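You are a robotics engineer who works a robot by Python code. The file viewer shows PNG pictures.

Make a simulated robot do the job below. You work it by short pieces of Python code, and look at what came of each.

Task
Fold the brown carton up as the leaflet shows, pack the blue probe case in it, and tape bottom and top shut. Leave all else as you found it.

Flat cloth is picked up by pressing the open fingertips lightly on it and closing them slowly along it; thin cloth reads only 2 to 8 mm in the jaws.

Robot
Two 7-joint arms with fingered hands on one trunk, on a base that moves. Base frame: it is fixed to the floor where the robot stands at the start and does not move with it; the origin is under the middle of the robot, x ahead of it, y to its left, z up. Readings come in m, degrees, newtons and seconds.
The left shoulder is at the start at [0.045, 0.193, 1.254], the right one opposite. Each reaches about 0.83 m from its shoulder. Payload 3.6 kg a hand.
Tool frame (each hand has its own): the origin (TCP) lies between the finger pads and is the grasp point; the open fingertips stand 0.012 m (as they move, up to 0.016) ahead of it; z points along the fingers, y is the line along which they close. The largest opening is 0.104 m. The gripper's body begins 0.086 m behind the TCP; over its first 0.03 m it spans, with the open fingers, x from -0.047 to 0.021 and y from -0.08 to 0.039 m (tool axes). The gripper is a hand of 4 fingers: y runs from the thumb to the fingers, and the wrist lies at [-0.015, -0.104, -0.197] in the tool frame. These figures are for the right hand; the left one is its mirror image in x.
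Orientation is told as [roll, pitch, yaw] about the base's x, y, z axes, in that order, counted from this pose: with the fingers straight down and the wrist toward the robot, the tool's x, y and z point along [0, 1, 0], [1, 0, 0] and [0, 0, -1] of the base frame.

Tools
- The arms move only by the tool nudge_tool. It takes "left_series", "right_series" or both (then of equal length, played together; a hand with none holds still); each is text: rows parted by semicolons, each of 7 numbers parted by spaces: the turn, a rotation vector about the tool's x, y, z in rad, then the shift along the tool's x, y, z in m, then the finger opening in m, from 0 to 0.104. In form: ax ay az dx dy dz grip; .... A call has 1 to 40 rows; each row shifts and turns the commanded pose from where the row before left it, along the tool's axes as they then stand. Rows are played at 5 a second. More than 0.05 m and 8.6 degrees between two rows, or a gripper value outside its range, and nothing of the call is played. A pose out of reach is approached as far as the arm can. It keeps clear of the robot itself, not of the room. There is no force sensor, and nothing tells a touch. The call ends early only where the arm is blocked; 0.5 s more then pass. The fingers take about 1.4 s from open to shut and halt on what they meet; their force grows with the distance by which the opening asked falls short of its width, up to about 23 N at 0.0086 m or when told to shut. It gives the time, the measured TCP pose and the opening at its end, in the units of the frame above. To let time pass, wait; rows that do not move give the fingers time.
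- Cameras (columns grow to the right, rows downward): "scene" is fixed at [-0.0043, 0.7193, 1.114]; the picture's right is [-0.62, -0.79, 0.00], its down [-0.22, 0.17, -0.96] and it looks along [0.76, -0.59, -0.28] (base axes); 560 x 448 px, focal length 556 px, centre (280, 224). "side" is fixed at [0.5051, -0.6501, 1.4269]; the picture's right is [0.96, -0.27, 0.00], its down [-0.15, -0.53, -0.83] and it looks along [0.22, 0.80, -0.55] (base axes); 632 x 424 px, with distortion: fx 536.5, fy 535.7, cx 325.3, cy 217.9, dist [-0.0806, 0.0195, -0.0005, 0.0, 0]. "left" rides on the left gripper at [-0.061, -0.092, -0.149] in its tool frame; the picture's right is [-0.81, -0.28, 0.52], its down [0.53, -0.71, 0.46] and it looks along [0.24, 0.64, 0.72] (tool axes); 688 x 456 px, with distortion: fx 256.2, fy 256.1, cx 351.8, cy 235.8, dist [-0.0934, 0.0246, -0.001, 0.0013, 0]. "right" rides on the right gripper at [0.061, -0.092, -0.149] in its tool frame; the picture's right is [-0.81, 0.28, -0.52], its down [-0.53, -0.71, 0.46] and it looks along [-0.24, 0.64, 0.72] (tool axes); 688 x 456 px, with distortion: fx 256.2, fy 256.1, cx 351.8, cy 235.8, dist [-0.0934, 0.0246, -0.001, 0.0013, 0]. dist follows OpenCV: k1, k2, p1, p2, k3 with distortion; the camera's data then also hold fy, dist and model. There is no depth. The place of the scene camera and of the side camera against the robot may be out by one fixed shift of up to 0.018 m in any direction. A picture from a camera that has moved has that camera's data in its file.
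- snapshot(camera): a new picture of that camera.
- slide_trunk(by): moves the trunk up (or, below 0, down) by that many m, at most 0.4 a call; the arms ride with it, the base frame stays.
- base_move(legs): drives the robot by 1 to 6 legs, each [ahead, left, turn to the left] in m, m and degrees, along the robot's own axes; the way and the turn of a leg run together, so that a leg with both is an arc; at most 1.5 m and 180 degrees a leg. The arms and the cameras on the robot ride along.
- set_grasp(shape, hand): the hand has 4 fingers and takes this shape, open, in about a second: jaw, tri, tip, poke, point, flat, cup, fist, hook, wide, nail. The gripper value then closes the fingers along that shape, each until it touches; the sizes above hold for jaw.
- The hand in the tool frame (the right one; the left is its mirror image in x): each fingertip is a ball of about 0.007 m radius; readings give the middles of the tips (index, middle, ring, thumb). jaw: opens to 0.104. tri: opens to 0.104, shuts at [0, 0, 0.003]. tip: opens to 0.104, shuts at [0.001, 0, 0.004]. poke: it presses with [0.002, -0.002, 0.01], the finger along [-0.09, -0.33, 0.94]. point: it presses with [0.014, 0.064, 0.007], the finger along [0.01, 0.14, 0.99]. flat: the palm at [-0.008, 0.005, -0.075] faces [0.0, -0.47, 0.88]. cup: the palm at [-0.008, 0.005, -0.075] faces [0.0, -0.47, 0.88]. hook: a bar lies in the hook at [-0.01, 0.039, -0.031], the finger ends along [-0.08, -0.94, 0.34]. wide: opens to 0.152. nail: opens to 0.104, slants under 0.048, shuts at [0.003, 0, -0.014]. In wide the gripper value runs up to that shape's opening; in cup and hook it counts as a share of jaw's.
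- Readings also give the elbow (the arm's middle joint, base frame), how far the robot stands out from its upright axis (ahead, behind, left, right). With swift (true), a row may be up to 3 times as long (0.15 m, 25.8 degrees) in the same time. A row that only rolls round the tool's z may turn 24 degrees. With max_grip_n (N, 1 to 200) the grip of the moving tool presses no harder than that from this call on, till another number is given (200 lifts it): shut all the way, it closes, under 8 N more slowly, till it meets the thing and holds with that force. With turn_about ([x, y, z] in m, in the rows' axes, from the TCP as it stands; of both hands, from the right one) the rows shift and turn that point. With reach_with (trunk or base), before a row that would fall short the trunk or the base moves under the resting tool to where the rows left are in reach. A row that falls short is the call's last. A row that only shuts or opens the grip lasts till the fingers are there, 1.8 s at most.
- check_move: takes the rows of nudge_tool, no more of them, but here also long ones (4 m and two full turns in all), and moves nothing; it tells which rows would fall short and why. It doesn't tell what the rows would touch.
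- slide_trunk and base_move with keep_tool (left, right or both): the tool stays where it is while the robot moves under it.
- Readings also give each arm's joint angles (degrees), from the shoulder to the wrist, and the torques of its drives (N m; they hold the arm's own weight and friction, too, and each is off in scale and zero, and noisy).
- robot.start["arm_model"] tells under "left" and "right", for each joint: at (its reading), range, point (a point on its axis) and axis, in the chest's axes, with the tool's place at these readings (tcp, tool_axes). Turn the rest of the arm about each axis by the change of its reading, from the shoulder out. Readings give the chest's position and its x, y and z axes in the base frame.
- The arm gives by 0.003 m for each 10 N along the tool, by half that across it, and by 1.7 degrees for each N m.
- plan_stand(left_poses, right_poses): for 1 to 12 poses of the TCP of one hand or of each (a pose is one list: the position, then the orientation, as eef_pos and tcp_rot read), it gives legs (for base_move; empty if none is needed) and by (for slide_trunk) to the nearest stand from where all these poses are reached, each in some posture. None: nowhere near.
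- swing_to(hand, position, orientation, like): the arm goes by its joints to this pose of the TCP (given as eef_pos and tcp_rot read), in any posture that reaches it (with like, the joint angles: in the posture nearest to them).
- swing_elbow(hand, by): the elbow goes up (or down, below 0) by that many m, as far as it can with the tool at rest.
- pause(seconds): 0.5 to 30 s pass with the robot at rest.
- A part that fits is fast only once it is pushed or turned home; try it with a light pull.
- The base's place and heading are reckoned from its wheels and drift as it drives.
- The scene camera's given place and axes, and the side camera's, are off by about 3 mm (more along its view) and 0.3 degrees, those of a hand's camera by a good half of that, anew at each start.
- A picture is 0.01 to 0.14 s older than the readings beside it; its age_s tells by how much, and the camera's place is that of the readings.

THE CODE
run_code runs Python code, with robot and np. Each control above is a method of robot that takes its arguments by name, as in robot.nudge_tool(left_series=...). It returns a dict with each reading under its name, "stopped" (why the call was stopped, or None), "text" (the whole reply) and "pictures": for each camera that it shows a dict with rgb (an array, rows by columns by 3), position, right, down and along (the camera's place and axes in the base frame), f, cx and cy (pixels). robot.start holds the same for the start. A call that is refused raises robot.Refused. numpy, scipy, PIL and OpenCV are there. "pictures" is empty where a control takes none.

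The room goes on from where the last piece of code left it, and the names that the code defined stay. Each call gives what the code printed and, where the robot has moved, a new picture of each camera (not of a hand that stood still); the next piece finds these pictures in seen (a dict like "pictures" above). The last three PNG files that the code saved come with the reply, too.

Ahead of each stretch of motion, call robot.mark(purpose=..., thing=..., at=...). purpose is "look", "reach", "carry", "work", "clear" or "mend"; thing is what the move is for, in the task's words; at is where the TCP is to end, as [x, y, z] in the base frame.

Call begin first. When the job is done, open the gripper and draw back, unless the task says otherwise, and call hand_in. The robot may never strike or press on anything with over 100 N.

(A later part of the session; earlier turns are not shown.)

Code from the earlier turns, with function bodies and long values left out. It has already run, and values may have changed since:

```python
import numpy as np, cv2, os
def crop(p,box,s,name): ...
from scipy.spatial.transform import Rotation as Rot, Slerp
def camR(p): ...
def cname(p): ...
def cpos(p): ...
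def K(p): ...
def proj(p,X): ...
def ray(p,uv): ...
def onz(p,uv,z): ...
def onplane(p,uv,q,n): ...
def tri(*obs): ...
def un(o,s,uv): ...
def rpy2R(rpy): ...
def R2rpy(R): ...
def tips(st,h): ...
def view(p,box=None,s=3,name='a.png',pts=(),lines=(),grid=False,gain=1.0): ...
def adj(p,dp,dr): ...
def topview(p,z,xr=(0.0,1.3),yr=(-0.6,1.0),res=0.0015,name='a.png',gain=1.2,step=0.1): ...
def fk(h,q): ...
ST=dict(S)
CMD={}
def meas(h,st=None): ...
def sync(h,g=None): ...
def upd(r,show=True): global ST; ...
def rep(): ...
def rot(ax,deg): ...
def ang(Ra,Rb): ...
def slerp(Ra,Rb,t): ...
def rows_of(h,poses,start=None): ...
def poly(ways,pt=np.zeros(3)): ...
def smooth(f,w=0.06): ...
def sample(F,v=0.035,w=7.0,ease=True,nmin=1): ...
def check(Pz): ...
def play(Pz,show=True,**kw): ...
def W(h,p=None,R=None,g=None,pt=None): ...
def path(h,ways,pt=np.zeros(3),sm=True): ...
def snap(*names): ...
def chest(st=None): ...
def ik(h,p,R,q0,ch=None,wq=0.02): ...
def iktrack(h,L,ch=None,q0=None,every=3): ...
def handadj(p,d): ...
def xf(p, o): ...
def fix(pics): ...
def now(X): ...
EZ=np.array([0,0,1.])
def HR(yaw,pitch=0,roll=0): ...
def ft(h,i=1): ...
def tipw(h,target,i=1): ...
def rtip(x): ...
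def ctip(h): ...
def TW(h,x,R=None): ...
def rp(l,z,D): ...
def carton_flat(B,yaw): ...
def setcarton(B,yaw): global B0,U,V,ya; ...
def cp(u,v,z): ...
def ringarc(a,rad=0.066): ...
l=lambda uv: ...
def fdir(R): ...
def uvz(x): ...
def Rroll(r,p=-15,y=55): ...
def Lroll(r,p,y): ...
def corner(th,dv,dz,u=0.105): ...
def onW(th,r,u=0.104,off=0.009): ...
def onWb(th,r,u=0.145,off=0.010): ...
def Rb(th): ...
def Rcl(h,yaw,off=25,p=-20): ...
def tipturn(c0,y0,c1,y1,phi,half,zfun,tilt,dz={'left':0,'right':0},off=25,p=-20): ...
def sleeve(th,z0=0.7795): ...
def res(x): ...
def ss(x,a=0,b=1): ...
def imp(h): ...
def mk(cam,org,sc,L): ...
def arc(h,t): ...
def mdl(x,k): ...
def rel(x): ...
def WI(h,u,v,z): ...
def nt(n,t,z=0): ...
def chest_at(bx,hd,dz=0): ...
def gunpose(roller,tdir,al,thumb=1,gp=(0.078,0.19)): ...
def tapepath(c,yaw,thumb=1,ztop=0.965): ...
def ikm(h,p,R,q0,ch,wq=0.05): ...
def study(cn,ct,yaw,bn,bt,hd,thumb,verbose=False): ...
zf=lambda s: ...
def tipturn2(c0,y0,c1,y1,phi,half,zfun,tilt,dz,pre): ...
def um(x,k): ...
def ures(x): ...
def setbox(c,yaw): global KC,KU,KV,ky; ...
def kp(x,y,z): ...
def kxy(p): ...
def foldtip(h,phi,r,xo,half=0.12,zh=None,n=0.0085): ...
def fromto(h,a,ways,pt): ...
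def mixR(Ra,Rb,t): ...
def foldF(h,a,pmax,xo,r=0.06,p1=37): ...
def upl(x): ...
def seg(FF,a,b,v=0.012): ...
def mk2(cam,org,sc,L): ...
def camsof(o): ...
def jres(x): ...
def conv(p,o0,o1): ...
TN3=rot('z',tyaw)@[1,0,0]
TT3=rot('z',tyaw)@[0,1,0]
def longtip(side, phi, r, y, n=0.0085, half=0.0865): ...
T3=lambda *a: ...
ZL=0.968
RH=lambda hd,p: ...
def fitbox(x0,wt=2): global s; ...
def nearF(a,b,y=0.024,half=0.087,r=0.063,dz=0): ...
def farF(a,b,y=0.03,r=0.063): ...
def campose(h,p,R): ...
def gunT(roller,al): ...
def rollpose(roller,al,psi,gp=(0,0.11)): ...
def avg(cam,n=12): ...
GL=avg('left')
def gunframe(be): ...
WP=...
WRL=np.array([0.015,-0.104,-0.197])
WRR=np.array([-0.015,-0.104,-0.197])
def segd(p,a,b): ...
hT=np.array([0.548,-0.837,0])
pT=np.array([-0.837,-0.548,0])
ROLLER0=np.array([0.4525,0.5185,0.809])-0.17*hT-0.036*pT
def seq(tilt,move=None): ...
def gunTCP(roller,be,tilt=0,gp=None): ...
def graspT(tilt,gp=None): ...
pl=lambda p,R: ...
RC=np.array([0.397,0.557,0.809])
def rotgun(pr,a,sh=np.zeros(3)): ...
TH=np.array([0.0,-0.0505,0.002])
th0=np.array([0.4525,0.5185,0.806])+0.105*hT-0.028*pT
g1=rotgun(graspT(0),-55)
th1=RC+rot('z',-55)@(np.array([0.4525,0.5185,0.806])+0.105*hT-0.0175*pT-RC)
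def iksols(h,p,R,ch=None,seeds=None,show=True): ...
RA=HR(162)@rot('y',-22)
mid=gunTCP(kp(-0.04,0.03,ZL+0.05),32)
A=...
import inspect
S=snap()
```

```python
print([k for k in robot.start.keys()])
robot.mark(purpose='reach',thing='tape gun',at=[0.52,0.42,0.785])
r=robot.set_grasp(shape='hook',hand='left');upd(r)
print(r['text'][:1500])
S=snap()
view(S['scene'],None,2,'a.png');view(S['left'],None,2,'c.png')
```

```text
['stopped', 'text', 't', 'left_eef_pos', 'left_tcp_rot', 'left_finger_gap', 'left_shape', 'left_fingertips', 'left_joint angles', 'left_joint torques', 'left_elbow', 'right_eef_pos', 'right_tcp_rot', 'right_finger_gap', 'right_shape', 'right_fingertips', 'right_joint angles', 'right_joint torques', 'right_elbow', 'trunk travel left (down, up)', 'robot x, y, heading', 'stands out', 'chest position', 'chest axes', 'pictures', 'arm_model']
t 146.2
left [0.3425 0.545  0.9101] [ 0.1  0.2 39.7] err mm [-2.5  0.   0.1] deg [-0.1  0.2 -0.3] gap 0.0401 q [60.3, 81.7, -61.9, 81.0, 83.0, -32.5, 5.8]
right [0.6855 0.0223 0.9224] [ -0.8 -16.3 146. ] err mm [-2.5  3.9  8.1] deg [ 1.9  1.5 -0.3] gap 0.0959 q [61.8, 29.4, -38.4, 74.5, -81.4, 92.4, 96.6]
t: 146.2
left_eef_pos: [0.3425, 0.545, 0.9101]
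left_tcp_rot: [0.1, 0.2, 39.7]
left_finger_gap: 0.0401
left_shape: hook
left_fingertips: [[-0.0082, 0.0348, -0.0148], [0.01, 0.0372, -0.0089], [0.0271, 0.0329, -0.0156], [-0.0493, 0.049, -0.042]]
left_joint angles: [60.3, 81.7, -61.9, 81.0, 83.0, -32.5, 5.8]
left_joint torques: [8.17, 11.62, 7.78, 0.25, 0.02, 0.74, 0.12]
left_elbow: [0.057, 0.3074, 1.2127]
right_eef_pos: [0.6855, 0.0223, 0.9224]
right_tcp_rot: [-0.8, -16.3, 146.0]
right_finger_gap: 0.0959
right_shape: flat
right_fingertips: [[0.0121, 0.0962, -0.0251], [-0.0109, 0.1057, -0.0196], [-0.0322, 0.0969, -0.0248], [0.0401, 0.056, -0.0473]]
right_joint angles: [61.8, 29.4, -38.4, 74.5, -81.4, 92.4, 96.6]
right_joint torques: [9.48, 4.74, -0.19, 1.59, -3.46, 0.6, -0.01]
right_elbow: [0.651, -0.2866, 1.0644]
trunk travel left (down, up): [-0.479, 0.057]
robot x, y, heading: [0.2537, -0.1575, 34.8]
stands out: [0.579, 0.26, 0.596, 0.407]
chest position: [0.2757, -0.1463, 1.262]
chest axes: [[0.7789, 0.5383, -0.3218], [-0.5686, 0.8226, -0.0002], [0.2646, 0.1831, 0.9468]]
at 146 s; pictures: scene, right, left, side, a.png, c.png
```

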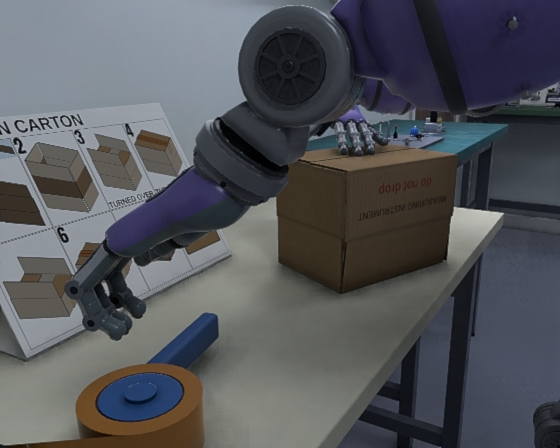

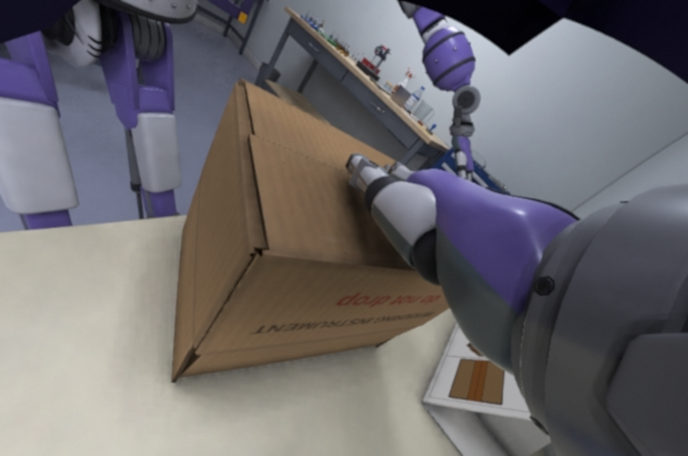

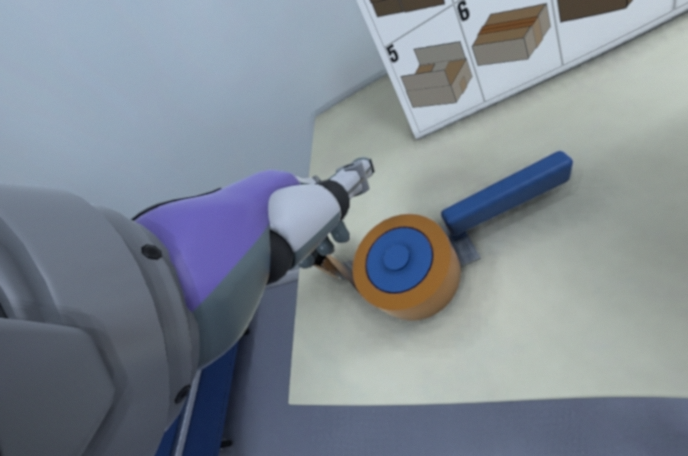

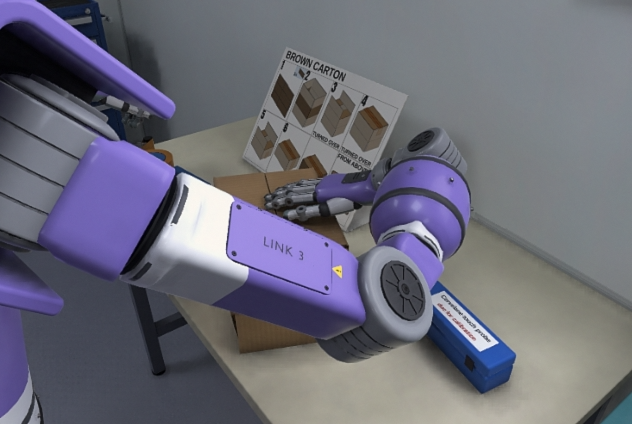

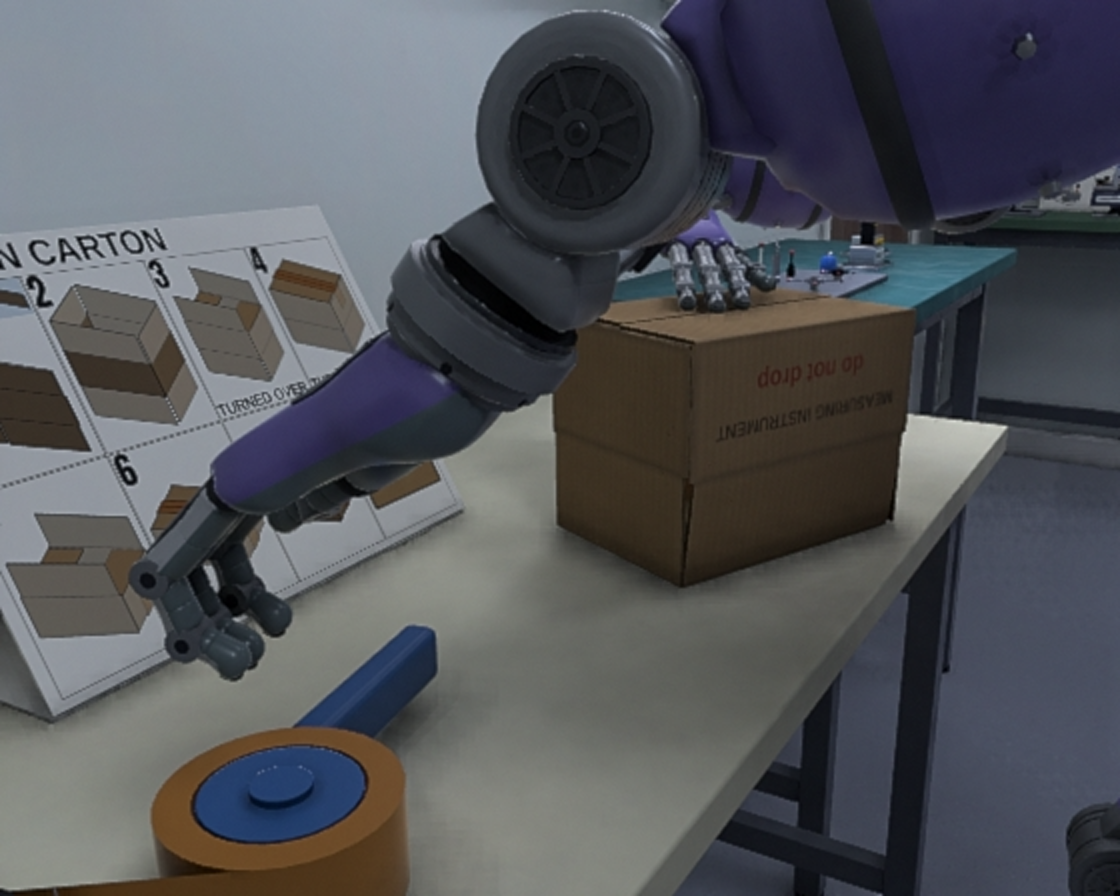

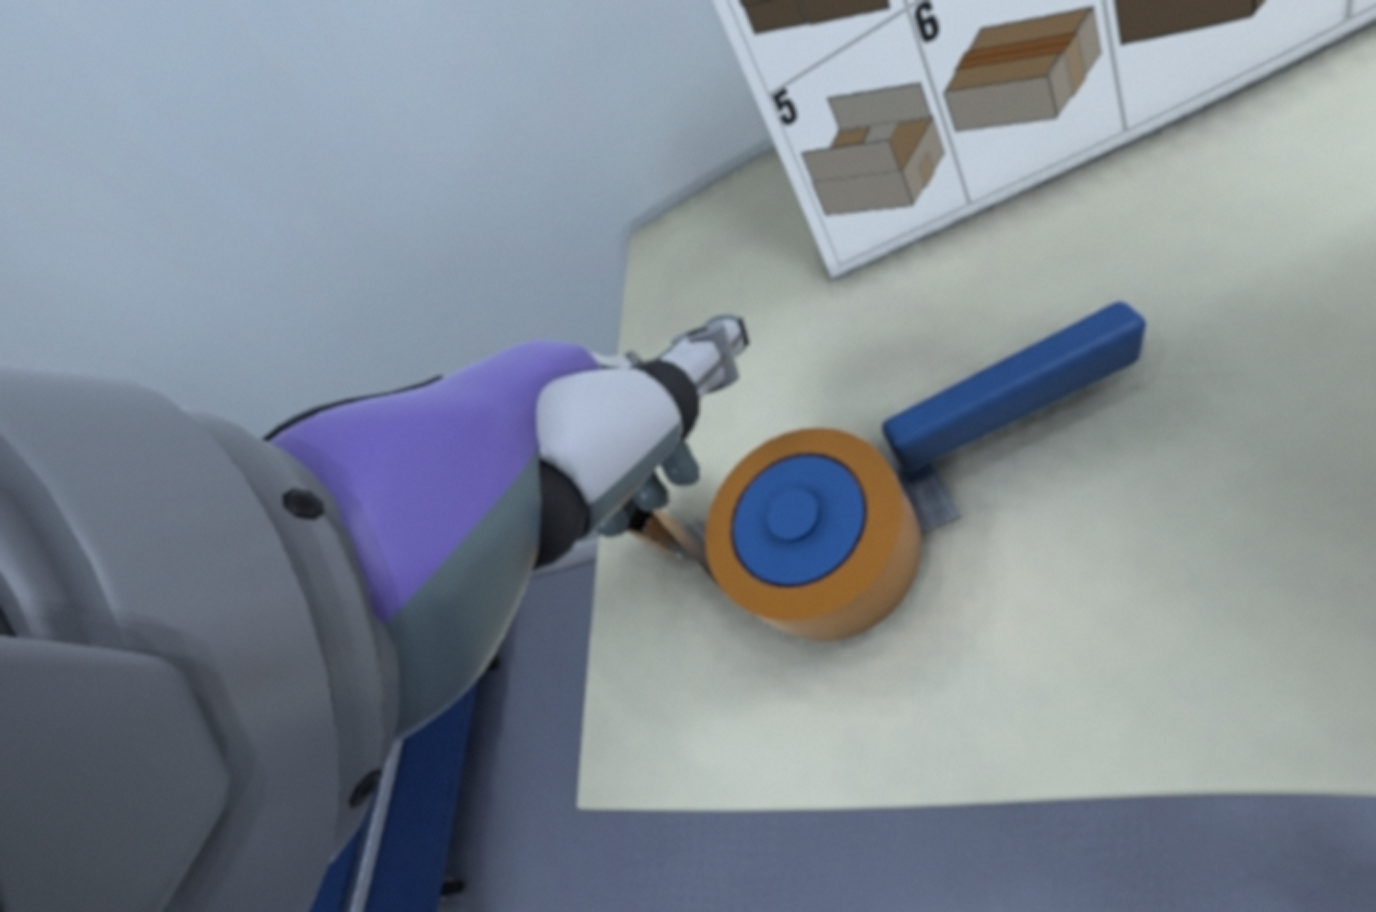

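```python
pa=avg('scene',4)
pL,RL=meas('left')
T=tips(ST,'left')
view(pa,(40,190,200,360),6,'a.png',pts=list(T)+[pL+RL@np.array([0.01,0.039,-0.031]),pL+RL@np.array([0.008,0.005,-0.075])],gain=1.5)
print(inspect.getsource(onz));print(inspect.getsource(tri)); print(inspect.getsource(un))
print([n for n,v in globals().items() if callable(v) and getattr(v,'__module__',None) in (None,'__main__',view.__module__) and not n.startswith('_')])
```

```text
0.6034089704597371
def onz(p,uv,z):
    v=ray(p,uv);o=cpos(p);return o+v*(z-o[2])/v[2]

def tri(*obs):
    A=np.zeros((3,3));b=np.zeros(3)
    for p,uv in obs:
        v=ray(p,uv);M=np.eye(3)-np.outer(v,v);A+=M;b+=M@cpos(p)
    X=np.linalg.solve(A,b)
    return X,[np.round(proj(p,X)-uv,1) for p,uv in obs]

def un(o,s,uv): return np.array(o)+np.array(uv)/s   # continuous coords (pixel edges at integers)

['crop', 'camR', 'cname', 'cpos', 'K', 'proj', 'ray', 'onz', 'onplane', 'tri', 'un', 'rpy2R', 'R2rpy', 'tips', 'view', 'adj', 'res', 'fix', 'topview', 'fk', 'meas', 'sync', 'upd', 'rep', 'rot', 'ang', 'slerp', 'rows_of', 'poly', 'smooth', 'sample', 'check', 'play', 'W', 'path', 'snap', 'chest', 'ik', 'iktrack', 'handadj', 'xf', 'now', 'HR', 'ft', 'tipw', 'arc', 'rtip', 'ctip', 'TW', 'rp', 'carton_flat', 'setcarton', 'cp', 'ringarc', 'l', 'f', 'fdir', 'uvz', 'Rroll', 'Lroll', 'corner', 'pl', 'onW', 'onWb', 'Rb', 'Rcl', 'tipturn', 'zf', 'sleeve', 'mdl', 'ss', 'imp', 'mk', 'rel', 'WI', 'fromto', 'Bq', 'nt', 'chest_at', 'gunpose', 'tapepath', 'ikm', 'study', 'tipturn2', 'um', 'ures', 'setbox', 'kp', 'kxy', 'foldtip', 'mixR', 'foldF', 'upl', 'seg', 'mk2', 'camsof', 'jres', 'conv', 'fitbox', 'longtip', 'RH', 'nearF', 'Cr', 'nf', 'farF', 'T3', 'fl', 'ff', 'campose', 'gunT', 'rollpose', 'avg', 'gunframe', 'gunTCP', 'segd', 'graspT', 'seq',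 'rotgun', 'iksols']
at 146 s; pictures: a.png
```

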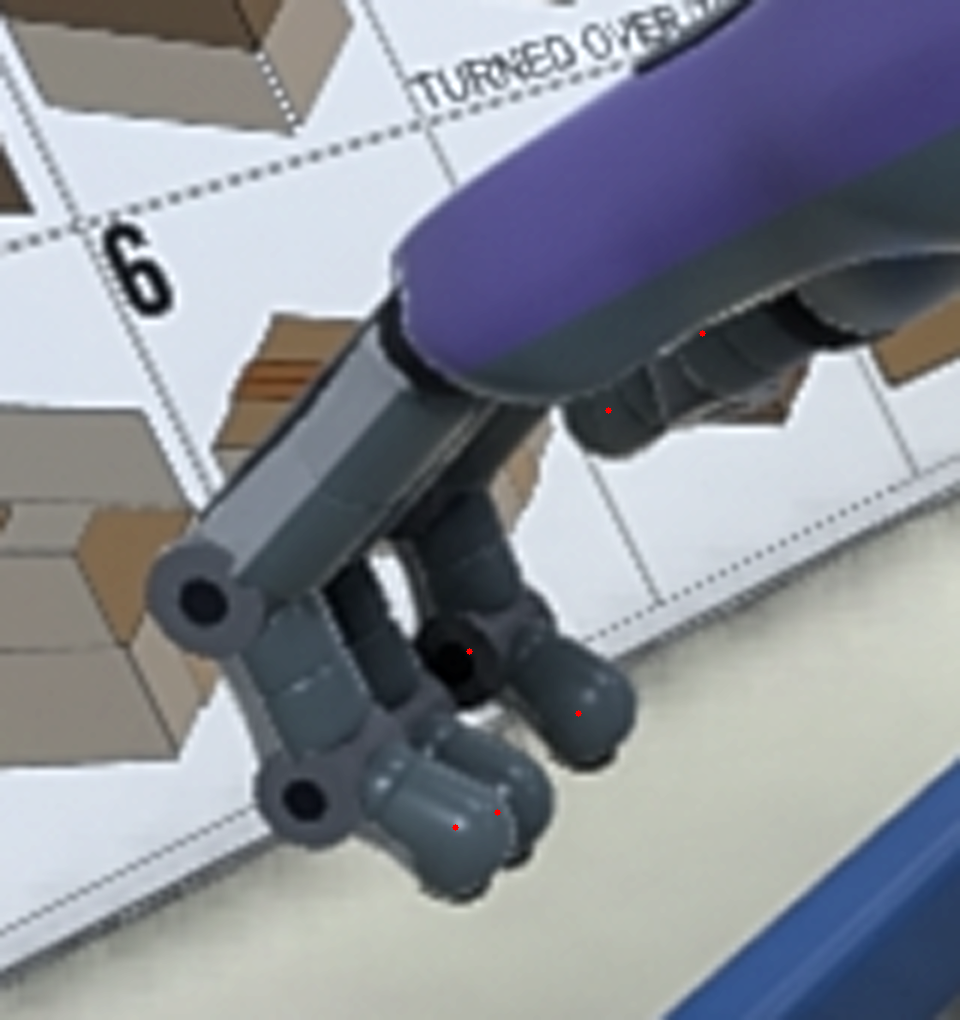

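```python
def ontool(p,uv,x,pR):
    o=cpos(p);v=ray(p,uv);n=pR[1][:,0];t=((pR[0]+n*x-o)@n)/(v@n);return pR[1].T@(o+t*v-pR[0])
for nm,uv,x in [('PIP',(204,597),0.036),('DIP',(306,799),0.035),('tip',(455,835),0.027),('base',(415,355),0.036),('palmedge',(560,400),0.03),('palm2',(700,335),0.03),('palm3',(880,255),0.03),('back',(400,255),0.028),('back2',(640,70),0.028),('idxDIP',(450,660),-0.001)]:
    print(nm,np.round(ontool(pa,un((40,190),6,uv),x,(pL,RL)),4))
```

```text
PIP [ 0.036   0.0578 -0.0472]
DIP [ 0.035   0.0478 -0.0215]
tip [ 0.027   0.0331 -0.0144]
base [ 0.036   0.0268 -0.0797]
palmedge [ 0.03    0.0124 -0.0733]
palm2 [ 0.03   -0.0058 -0.0825]
palm3 [ 0.03   -0.0282 -0.0934]
back [ 0.028   0.0324 -0.089 ]
back2 [ 0.028   0.0003 -0.1126]
idxDIP [-0.001   0.0485 -0.0242]
at 146 s; pictures: none, as the robot has not moved
```

```python
PALM=np.array([0.008,0.005,-0.075]);cu,su=0.883,0.469
Uu=np.array([0,cu,su]);Ww=np.array([0,-su,cu]);Xx=np.array([1.,0,0])
# gun frame G=(origin roller centre, columns h,p,-hub); pose of gun in the tool frame
HG=0.225  # handle coordinate at tool x=0
GinT=(PALM*[0,1,1]+Uu*0.0+Ww*0.0145-Xx*HG-Uu*0.036, np.stack([Xx,Uu,Ww],1))
def tool_of(Gp,GR,G=None):
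    o,Rg=G or GinT;R=GR@Rg.T;return Gp-R@o,R
def gun_of(p,R,G=None):
    o,Rg=G or GinT;return p+R@o,R@Rg
def gunuse(Y,dz,be,X=0.0,top=None):
    h,p,hub=gunframe(be);return kp(X,Y,(top or ZL)+dz),np.stack([h,p,-hub],1)
G0=(ROLLER0.copy(),np.stack([hT,pT,-EZ],1))
def gunlie(rc,al):
    M=rot('z',al);return np.array([rc[0],rc[1],RC[2]])+M@(ROLLER0-RC),M@G0[1]
print('RC n,t',RC@TN3,RC@TT3)
for al in(-80,-90,-100):
    rc=nt(0.53,0.37,0.809);p,R=tool_of(*gunlie(rc,al));print(al,np.round(p,3),np.round(R2rpy(R)));iksols('left',p,R)
for Y,dz,be in WP:
    p,R=tool_of(*gunuse(Y,dz,be));print((Y,dz,be),'wrist k',np.round(kxy(p+R@WRL),3),end='');iksols('left',p,R)
```

```text
RC n,t 0.5874219064785833 0.35041904027758897
-80 [0.247 0.475 0.755] [  0. -28. 133.]
  wrist [0.362 0.331 0.88 ] | [47, 50, -68, 73, 10, -99, 138] [73, 50, -113, 73, -145, 92, -25] [26, 6, 22, 73, -64, -74, 92]
-90 [0.235 0.492 0.755] [  0. -28. 123.]
  wrist [0.324 0.33  0.88 ] | [39, 54, -61, 77, 1, -91, 133] [80, 52, -128, 77, -149, 84, -21] [19, 12, 18, 77, -55, -67, 89] [17, 29, -5, 77, 143, 81, -78]
-100 [0.226 0.51  0.755] [ -0. -28. 113.]
  wrist [0.285 0.335 0.88 ] | [34, 58, -59, 79, -6, -81, 132] [80, 56, -132, 79, -159, 78, -21] [12, 34, -5, 79, 146, 71, -78]
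(-0.133, -0.045, 20) wrist k [-0.071  0.059  1.108]  wrist [0.555 0.119 1.108] | [42, 4, -29, 105, 110, -60, -144] [52, 18, -45, 105, -50, 44, 24]
(-0.133, 0, 22) wrist k [-0.071  0.066  1.147]  wrist [0.555 0.126 1.147] | [45, 4, -27, 107, 110, -58, -137] [56, 18, -44, 107, -49, 41, 31]
(-0.12, 0.013, 25) wrist k [-0.071  0.088  1.149]  wrist [0.556 0.148 1.149] | [46, 3, -23, 106, 112, -60, -136] [56, 19, -41, 106, -44, 43, 30]
(-0.04, 0.013, 30) wrist k [-0.071  0.182  1.13 ]  wrist [0.559 0.242 1.13 ] | [49, 4, -10, 94, 121, -73, -138] [56, 23, -33, 94, -32, 57, 25]
(0.04, 0.013, 38) wrist k [-0.071  0.28   1.098]  wrist [0.562 0.34  1.098] | [56, 6, 0, 72, 130, -85, -141] [61, 23, -27, 72, -23, 74, 24]
(0.12, 0.013, 50) wrist k [-0.071  0.379  1.045]  wrist [0.566 0.439 1.045] | [80, 13, -6, 17, 144, -106, -154] [80, 15, -20, 16, -22, 105, 24]
(0.133, 0, 55) wrist k [-0.071  0.397  1.009]  wrist [0.566 0.457 1.009] | 
(0.133, -0.045, 58) wrist k [-0.071  0.399  0.951]  wrist [0.566 0.459 0.951] | 
(0.14, -0.045, 20) wrist k [-0.071  0.332  1.108]  wrist [0.564 0.392 1.108] | [65, 14, -7, 59, 126, -96, -154] [69, 26, -32, 59, -32, 87, 16]
at 146 s; pictures: none, as the robot has not moved
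```

```python
HG=0.245
# columns: h,p,-hub in tool frame
GinT=(PALM*[0,1,1]+Uu*0.002+Ww*0.0105+Xx*HG-Ww*0.036, np.stack([-Xx,Ww,Uu],1))
print(np.linalg.det(GinT[1]))
for al in(-90,-100,-110):
    rc=nt(0.53,0.38,0.809);p,R=tool_of(*gunlie(rc,al));print(al,np.round(p,3),np.round(R2rpy(R)));iksols('left',p,R)
for Y,dz,be in WP:
    p,R=tool_of(*gunuse(Y,dz,be));print((Y,dz,be),'wrist k',np.round(kxy(p+R@WRL),3),end='');iksols('left',p,R)
print('pull start')
for pit in(0,15):
    R=HR(33,pit);p=ROLLER0+0.2*hT+0.02*pT-EZ*0.015-R@np.array([0.01,0.037,-0.009]);iksols('left',p,R)
```

```text
0.99965
-90 [0.199 0.513 0.78 ] [  0.  62. -57.]
  wrist [0.281 0.416 0.964] | [58, 70, -81, 79, 50, -58, -62] [40, 67, -54, 79, -136, 64, 112]
-100 [0.193 0.537 0.78 ] [ -0.  62. -67.]
  wrist [0.256 0.428 0.964] | [57, 72, -81, 78, 49, -51, -72] [38, 70, -54, 78, -136, 56, 102]
-110 [0.191 0.561 0.78 ] [  0.  62. -77.]
  wrist [0.234 0.443 0.964] | [57, 73, -82, 74, 51, -43, -84] [37, 71, -54, 74, -133, 48, 89]
(-0.133, -0.045, 20) wrist k [-0.155 -0.025  1.128]  wrist [0.468 0.038 1.128] | [23, -4, -31, 129, 44, -45, 77] [87, 32, -96, 129, 140, 39, 31] [34, 11, -42, 129, -149, 32, -77] [53, 25, -62, 129, -4, -26, 153] [83, 32, -92, 129, -38, -37, -153]
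(-0.133, 0, 22) wrist k [-0.155 -0.018  1.17 ]  wrist [0.468 0.045 1.17 ] | [29, -5, -30, 132, 39, -49, 89] [98, 32, -99, 132, 145, 43, 37] [39, 9, -40, 132, -150, 39, -70] [58, 25, -59, 132, 4, -31, 154] [90, 33, -90, 132, -30, -39, -153]
(-0.12, 0.013, 25) wrist k [-0.155  0.005  1.176]  wrist [0.469 0.068 1.176] | [31, -4, -26, 131, 44, -50, 90] [97, 37, -95, 131, 144, 38, 41] [44, 15, -39, 131, -148, 35, -62] [58, 28, -55, 131, 9, -28, 154] [87, 37, -85, 131, -29, -34, -151]
(-0.04, 0.013, 30) wrist k [-0.155  0.102  1.165]  wrist [0.472 0.165 1.165] | [38, 12, -18, 124, 67, -41, 89] [85, 50, -81, 124, 123, 18, 66] [69, 46, -62, 124, -24, -10, -155] [56, 39, -46, 124, -141, 12, -44] [60, 42, -51, 124, 22, -9, 155] [96, 50, -94, 124, -63, -25, -104]
(0.04, 0.013, 38) wrist k [-0.155  0.206  1.143]  wrist [0.475 0.269 1.143] | [52, 43, -35, 108, 136, -16, 50] [58, 48, -45, 108, -15, 12, -156] [73, 54, -66, 108, -137, -16, -27] [72, 54, -63, 108, 39, 15, 157] [46, 34, -24, 108, -67, 25, -113]
(0.12, 0.013, 50) wrist k [-0.155  0.316  1.105]  wrist [0.479 0.379 1.105] | [52, 35, -21, 83, 144, -38, 47] [62, 47, -44, 83, -1, 33, -156] [49, 19, 0, 83, -66, 52, -117] [96, 54, -99, 83, 54, 45, 168] [103, 53, -110, 83, -119, -49, -15]
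(0.133, 0, 55) wrist k [-0.155  0.339  1.074]  wrist [0.48  0.402 1.074] | [52, 31, -17, 74, 144, -45, 47] [62, 45, -46, 74, 3, 40, -157] [50, 18, 3, 74, -62, 56, -121] [98, 50, -109, 74, 59, 54, 172] [101, 49, -114, 74, -117, -56, -9]
(0.133, -0.045, 58) wrist k [-0.155  0.345  1.018]  wrist [0.48  0.407 1.018] | [51, 26, -14, 64, 144, -53, 42] [60, 39, -44, 64, 2, 48, -158] [75, 46, -78, 64, -144, -53, 4] [97, 43, -120, 64, 68, 66, 172]
(0.14, -0.045, 20) wrist k [-0.155  0.248  1.128]  wrist [0.477 0.311 1.128] | [52, 42, -32, 100, 130, -29, 37] [88, 57, -85, 100, -145, -25, -31] [82, 56, -77, 100, 25, 23, 157] [47, 34, -21, 100, -64, 37, -134]
pull start
  wrist [0.361 0.43  0.982] | [51, 57, -54, 71, 58, -31, 14] [97, 56, -130, 71, -136, 8, -114] [103, 52, -142, 71, 6, -5, 112]
  wrist [0.406 0.459 1.012] | [65, 52, -63, 61, 70, -48, 5] [80, 54, -91, 61, -97, 39, -171] [47, 30, -1, 61, -148, 70, 165]
at 146 s; pictures: none, as the robot has not moved
```

```python
def simpush(pathf,hc,rho,com=(0.125,0.05),mu=0.6,G=G0,N=300):
    th=np.arctan2(G[1][1,0],G[1][0,0]);th_0=th
    def fr(th): h=np.array([np.cos(th),np.sin(th)]);return np.stack([h,[h[1],-h[0]]],1)  # h,p
    c=G[0][:2]+fr(th)@com;pc=0.0185;out=[]
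    for i in range(N):
        x=pathf((i+1)/N)[:2];F=fr(th);l=F.T@(x-c)+com;pen=l[1]-pc
        if pen>0:
            r_=np.array([hc,pc])-com;rp_=np.array([-r_[1],r_[0]]);M=np.eye(2)+np.outer(rp_,rp_)/rho**2
            d=np.array([l[0]-hc,pen]);f_=np.linalg.solve(M,d)
            if abs(f_[0])>mu*max(f_[1],0):
                f_=np.array([np.sign(f_[0])*mu,1.]);f_*=pen/(M@f_)[1]
            c=c+F@f_;th-= (rp_@f_)/rho**2
        hc=(fr(th).T@(x-c)+com)[0]
        if (i+1)%(N//4)==0:
            rc=c+fr(th)@(np.array([0.107,0.061])-com);out.append((round(np.degrees(th-th_0)),round(rc@TN3[:2],3),round(rc@TT3[:2],3),round(hc,3)))
    return out
def bez(P): 
    P=[np.array(x,float) for x in P]
    def f(s):
        Q_=P
        while len(Q_)>1: Q_=[a*(1-s)+b*s for a,b in zip(Q_[:-1],Q_[1:])]
        return Q_[0]
    return f
for hc in(0.2,0.215):
  c0=ROLLER0+hc*hT+0.0185*pT;n0,t0=c0@TN3,c0@TT3;print(hc,n0,t0)
  for end in[(0.435,0.36),(0.425,0.39)]:
    pf=bez([c0,nt(n0-0.10,t0-0.01,0),nt(end[0]+0.02,end[1]-0.07,0),nt(*end,0)])
    for rho in(0.045,0.06,0.08): print(' ',end,rho,[tuple(float(v) for v in o) for o in simpush(pf,hc,rho)])
topview(GL if isinstance(GL,dict) else S['left'],0.783,(0.25,0.6),(0.36,0.76),0.0005,'a.png',step=0.05)
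```

```text
0.2 0.6449890665902491 0.2661481815366942
  (0.435, 0.36) 0.045 [(-38.0, 0.579, 0.367, 0.198), (-71.0, 0.577, 0.368, 0.207), (-94.0, 0.577, 0.368, 0.227), (-114.0, 0.578, 0.367, 0.243)]
  (0.435, 0.36) 0.06 [(-31.0, 0.568, 0.369, 0.2), (-61.0, 0.557, 0.375, 0.201), (-85.0, 0.549, 0.38, 0.207), (-108.0, 0.544, 0.386, 0.211)]
  (0.435, 0.36) 0.08 [(-24.0, 0.555, 0.368, 0.2), (-47.0, 0.533, 0.383, 0.2), (-67.0, 0.518, 0.4, 0.2), (-86.0, 0.516, 0.423, 0.2)]
  (0.425, 0.39) 0.045 [(-39.0, 0.579, 0.371, 0.198), (-77.0, 0.577, 0.375, 0.203), (-103.0, 0.576, 0.375, 0.227), (-122.0, 0.577, 0.374, 0.253)]
  (0.425, 0.39) 0.06 [(-32.0, 0.567, 0.374, 0.2), (-64.0, 0.556, 0.387, 0.2), (-93.0, 0.547, 0.394, 0.206), (-115.0, 0.544, 0.4, 0.219)]
  (0.425, 0.39) 0.08 [(-24.0, 0.554, 0.372, 0.2), (-49.0, 0.531, 0.397, 0.2), (-72.0, 0.517, 0.421, 0.2), (-92.0, 0.512, 0.444, 0.2)]
0.215 0.6474685586372383 0.2513478928844781
  (0.435, 0.36) 0.045 [(-36.0, 0.583, 0.367, 0.212), (-68.0, 0.583, 0.368, 0.216), (-93.0, 0.583, 0.368, 0.233), (-113.0, 0.584, 0.367, 0.25)]
  (0.435, 0.36) 0.06 [(-30.0, 0.573, 0.37, 0.214), (-59.0, 0.566, 0.378, 0.215), (-85.0, 0.559, 0.382, 0.218), (-107.0, 0.556, 0.387, 0.223)]
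  (0.435, 0.36) 0.08 [(-24.0, 0.561, 0.37, 0.215), (-47.0, 0.544, 0.387, 0.215), (-69.0, 0.534, 0.404, 0.215), (-88.0, 0.533, 0.423, 0.215)]
  (0.425, 0.39) 0.045 [(-37.0, 0.583, 0.37, 0.21), (-74.0, 0.583, 0.374, 0.212), (-102.0, 0.583, 0.374, 0.234), (-121.0, 0.584, 0.373, 0.261)]
  (0.425, 0.39) 0.06 [(-31.0, 0.572, 0.374, 0.213), (-63.0, 0.566, 0.389, 0.214), (-92.0, 0.559, 0.394, 0.219), (-114.0, 0.557, 0.399, 0.232)]
  (0.425, 0.39) 0.08 [(-24.0, 0.56, 0.374, 0.215), (-49.0, 0.543, 0.401, 0.215), (-74.0, 0.533, 0.423, 0.215), (-95.0, 0.53, 0.441, 0.215)]
at 146 s; pictures: a.png
```

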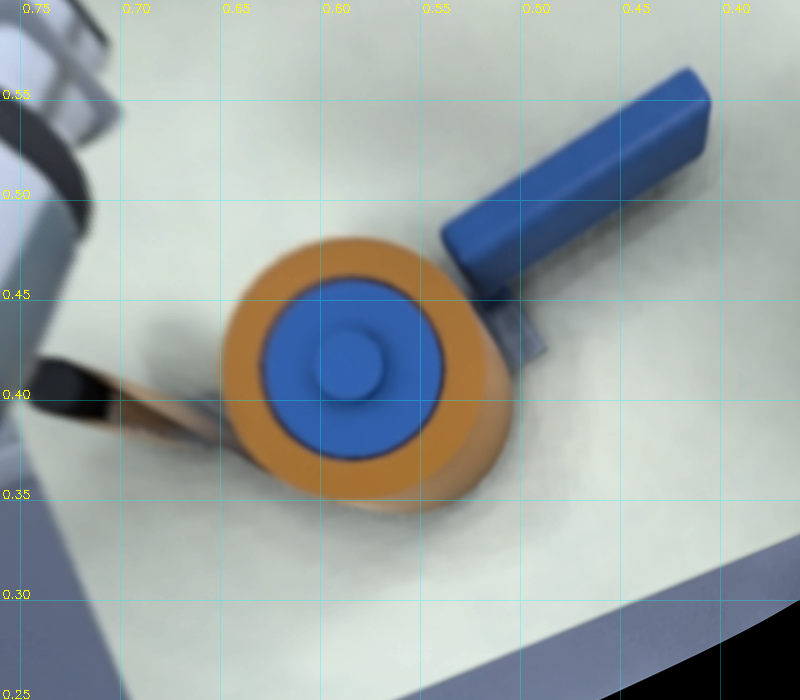

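```python
RT=np.array([0.0271,0.0329,-0.0156])
CMD['left']=(CMD['left'][0],CMD['left'][1],0.104)
hc=0.195;c0=ROLLER0+hc*hT+0.0185*pT;c0[2]=0.808;n0,t0=c0@TN3,c0@TT3
pf=bez([c0,nt(n0-0.10,t0-0.01,0.808),nt(0.452,0.30,0.808),nt(0.432,0.37,0.808)])
def pullF(s):
    R=HR(33-95*s,8+32*s);return (pf(s)-R@RT,R,0.104)
a=pullF(0)
ways=[W('left',c0-0.02*pT+EZ*0.06,a[1],pt=RT),W('left',c0-0.016*pT+EZ*0.012,a[1],pt=RT),W('left',c0-0.008*pT,a[1],pt=RT)]
P1=sample({'left':path('left',ways,pt=RT)},v=0.03)
P2=sample({'left':lambda s:pullF(0.5*s)},v=0.014,w=6)
Pz={'left':P1['left']+P2['left']}
r=check(Pz)
q=iktrack('left',Pz['left'],every=6)
```

```text
22 rows; check: every row is in reach
left fingertips at the last pose, as now bent (base frame): [[0.34, 0.436, 0.807], [0.345, 0.454, 0.8], [0.348, 0.472, 0.808], [0.353, 0.391, 0.826]]
left 0 [ 61.  80. -62.  81.  80. -34.   8.] err 0.0 elbow [0.06 0.31 1.2 ] wrist [0.27 0.49 1.1 ]
left 6 [ 68.  56. -65.  70.  66. -45.  13.] err 0.0 elbow [0.17 0.31 1.14] wrist [0.41 0.45 1.05]
left 12 [ 62.  62. -66.  73.  78. -42.  -7.] err 0.0 elbow [0.14 0.31 1.14] wrist [0.36 0.45 1.01]
left 18 [ 59.  68. -66.  74.  91. -51. -40.] err 0.0 elbow [0.1  0.31 1.16] wrist [0.31 0.46 1.03]
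left 21 [ 59.  70. -66.  74.  93. -55. -53.] err 0.0 elbow [0.1  0.31 1.16] wrist [0.3  0.47 1.03]
at 146 s; pictures: scene, side
```

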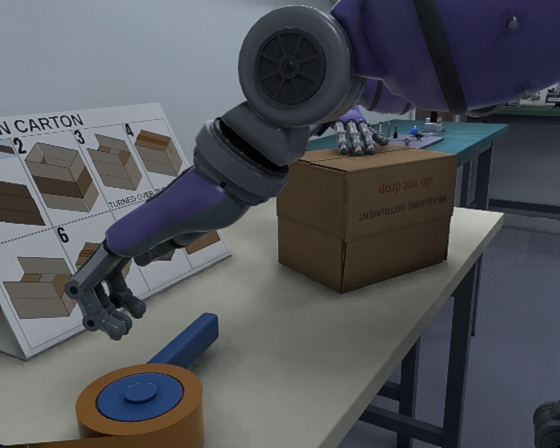

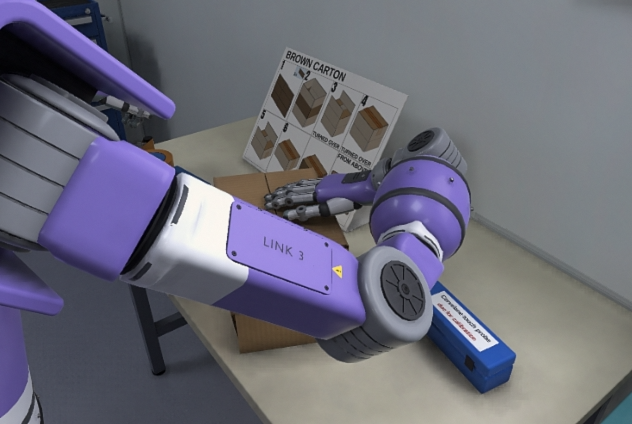

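```python
robot.mark(purpose='work',thing='tape gun (turn its handle out over the table edge)',at=Pz['left'][-1][0].round(3).tolist())
r=play(Pz)
S=snap()
def gunlines(Gp,GR):
    f=lambda h,p,z: Gp+GR@np.array([h,p,z])
    an=np.linspace(0,2*np.pi,25)
    L=[[f(0.107+0.053*np.cos(a),0.061+0.053*np.sin(a),z) for a in an] for z in(-0.025,0.024)]
    L+=[[f(0.012*np.cos(a),0.012*np.sin(a),z) for a in an[::3]] for z in(-0.025,0.024)]
    for z in(-0.0145,0.0145): L.append([f(0.17,0.0255,z),f(0.296,0.0255,z),f(0.296,0.0465,z),f(0.17,0.0465,z),f(0.17,0.0255,z)])
    L+=[[f(0.296,p,-0.0145),f(0.296,p,0.0145)] for p in(0.0255,0.0465)]
    L.append([f(0.011,0.026,-0.025),f(0.011,0.026,0.025)])
    return L
topview(S['left'],0.834,(0.15,0.55),(0.36,0.76),0.0005,'a.png',step=0.05)
view(S['left'],None,2,'c.png')
```

```text
t 151.1
left [0.3061 0.4537 0.8082] [  0.1  24.2 -14.5] err mm [-0.3  0.5  1.1] deg [ 0.1  0.2 -0. ] gap 0.0399 q [58.5, 71.0, -64.7, 75.0, 92.2, -55.3, -52.5]
right [0.6857 0.0222 0.9224] [ -0.8 -16.3 146. ] err mm [-2.3  3.8  8.1] deg [ 1.9  1.5 -0.3] gap 0.0 q [62.1, 29.6, -38.2, 75.3, -81.3, 92.5, 97.2]
at 151 s; pictures: scene, right, left, side, a.png, c.png
```

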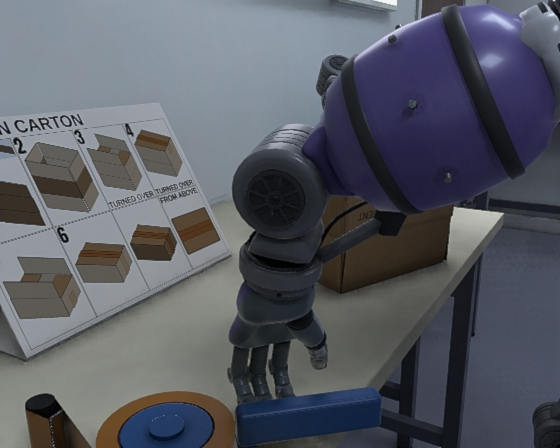

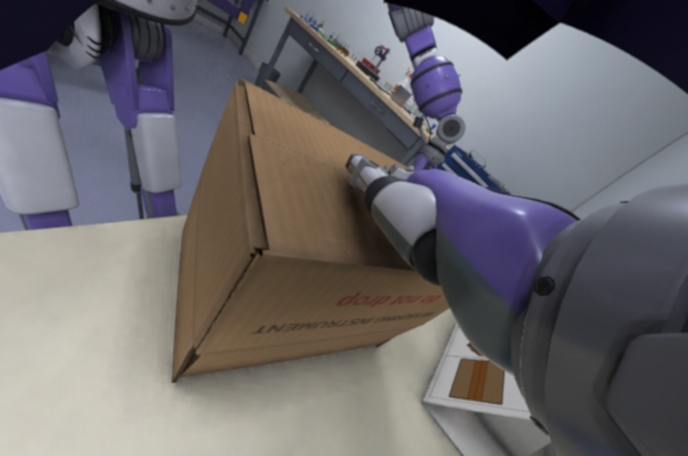

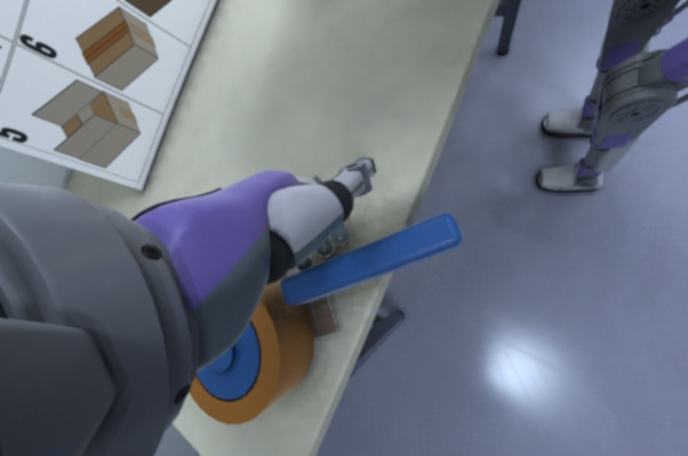

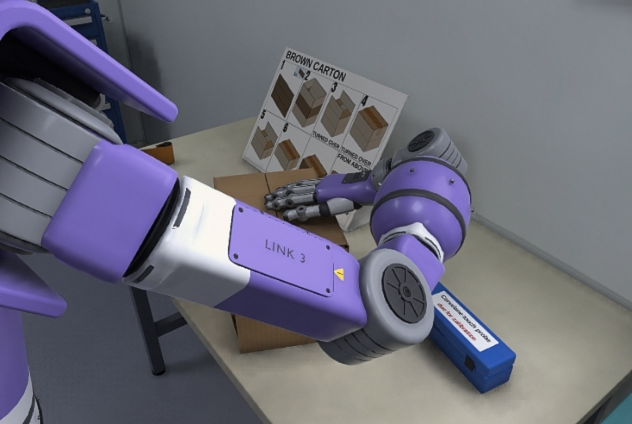

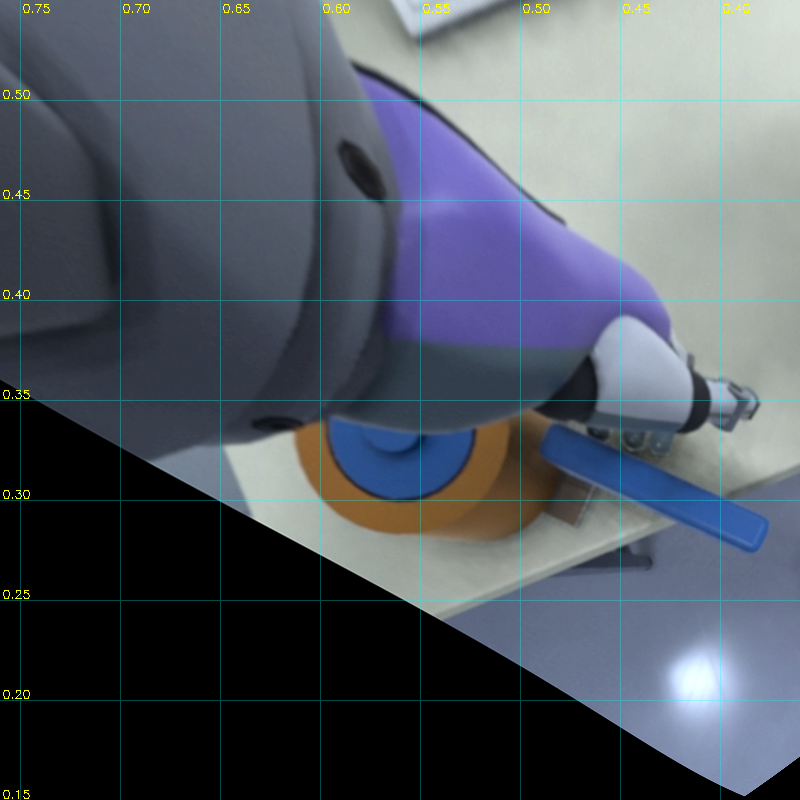

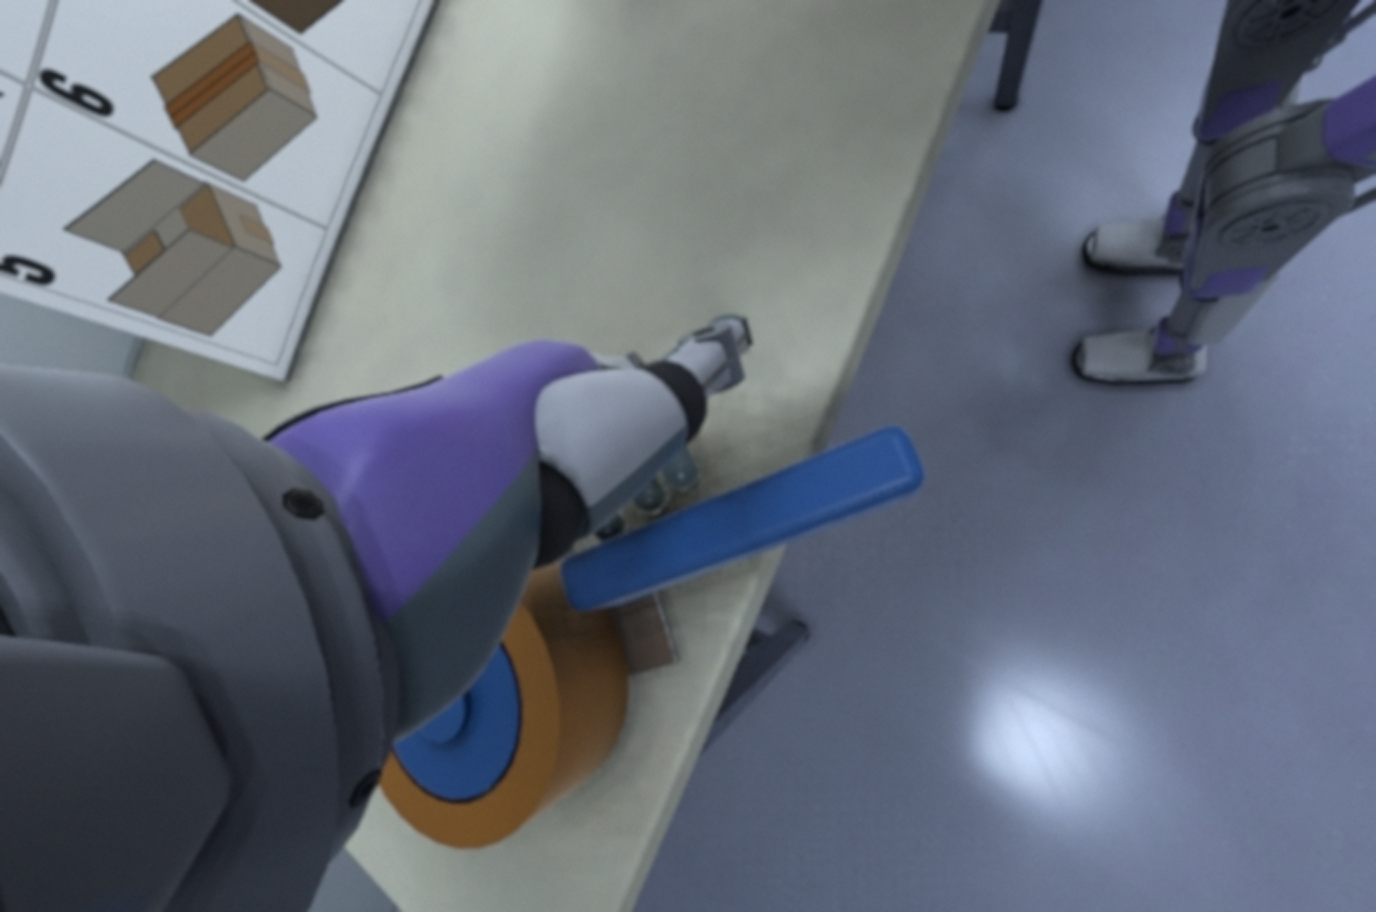

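```python
G1=gunlie((0.337,0.561),-57)
pa=avg('scene',4)
view(pa,(0,340,420,448),3,'a.png',lines=gunlines(*G1),gain=1.4)
view(S['left'],(170,190,480,440),4,'c.png',lines=gunlines(*G1),gain=1.3)
view(avg('side',4),(130,125,200,180),12,'b.png',lines=gunlines(*G1),gain=1.4)
print(np.array([0.337,0.561,0])@TN3,np.array([0.337,0.561,0])@TT3, pf(0.5)@TN3,pf(0.5)@TT3)
for rho in(0.06,0.07,0.08,0.09):
  for com in((0.125,0.05),(0.10,0.045)):
    print(rho,com,[tuple(float(v) for v in o) for o in simpush(pf,hc,rho,com)][1:])
```

```text
0.6028268619182295
0.6033366340464776
0.5340914438879609 0.3782014404595428 0.5080812846206263 0.2905408055437164
0.06 (0.125, 0.05) [(-62.0, 0.553, 0.378, 0.195), (-88.0, 0.543, 0.384, 0.201), (-111.0, 0.539, 0.392, 0.208)]
0.06 (0.1, 0.045) [(-58.0, 0.547, 0.381, 0.196), (-81.0, 0.538, 0.394, 0.204), (-102.0, 0.536, 0.407, 0.209)]
0.07 (0.125, 0.05) [(-54.0, 0.54, 0.383, 0.195), (-78.0, 0.526, 0.395, 0.195), (-100.0, 0.521, 0.411, 0.195)]
0.07 (0.1, 0.045) [(-53.0, 0.538, 0.384, 0.195), (-76.0, 0.523, 0.398, 0.195), (-97.0, 0.518, 0.417, 0.195)]
0.08 (0.125, 0.05) [(-47.0, 0.528, 0.386, 0.195), (-68.0, 0.512, 0.406, 0.195), (-86.0, 0.508, 0.432, 0.195)]
0.08 (0.1, 0.045) [(-48.0, 0.529, 0.386, 0.195), (-68.0, 0.513, 0.406, 0.195), (-87.0, 0.509, 0.43, 0.195)]
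0.09 (0.125, 0.05) [(-40.0, 0.517, 0.388, 0.195), (-58.0, 0.497, 0.414, 0.195), (-73.0, 0.492, 0.447, 0.195)]
0.09 (0.1, 0.045) [(-43.0, 0.521, 0.388, 0.195), (-62.0, 0.503, 0.411, 0.195), (-78.0, 0.499, 0.442, 0.195)]
at 151 s; pictures: a.png, c.png, b.png
```

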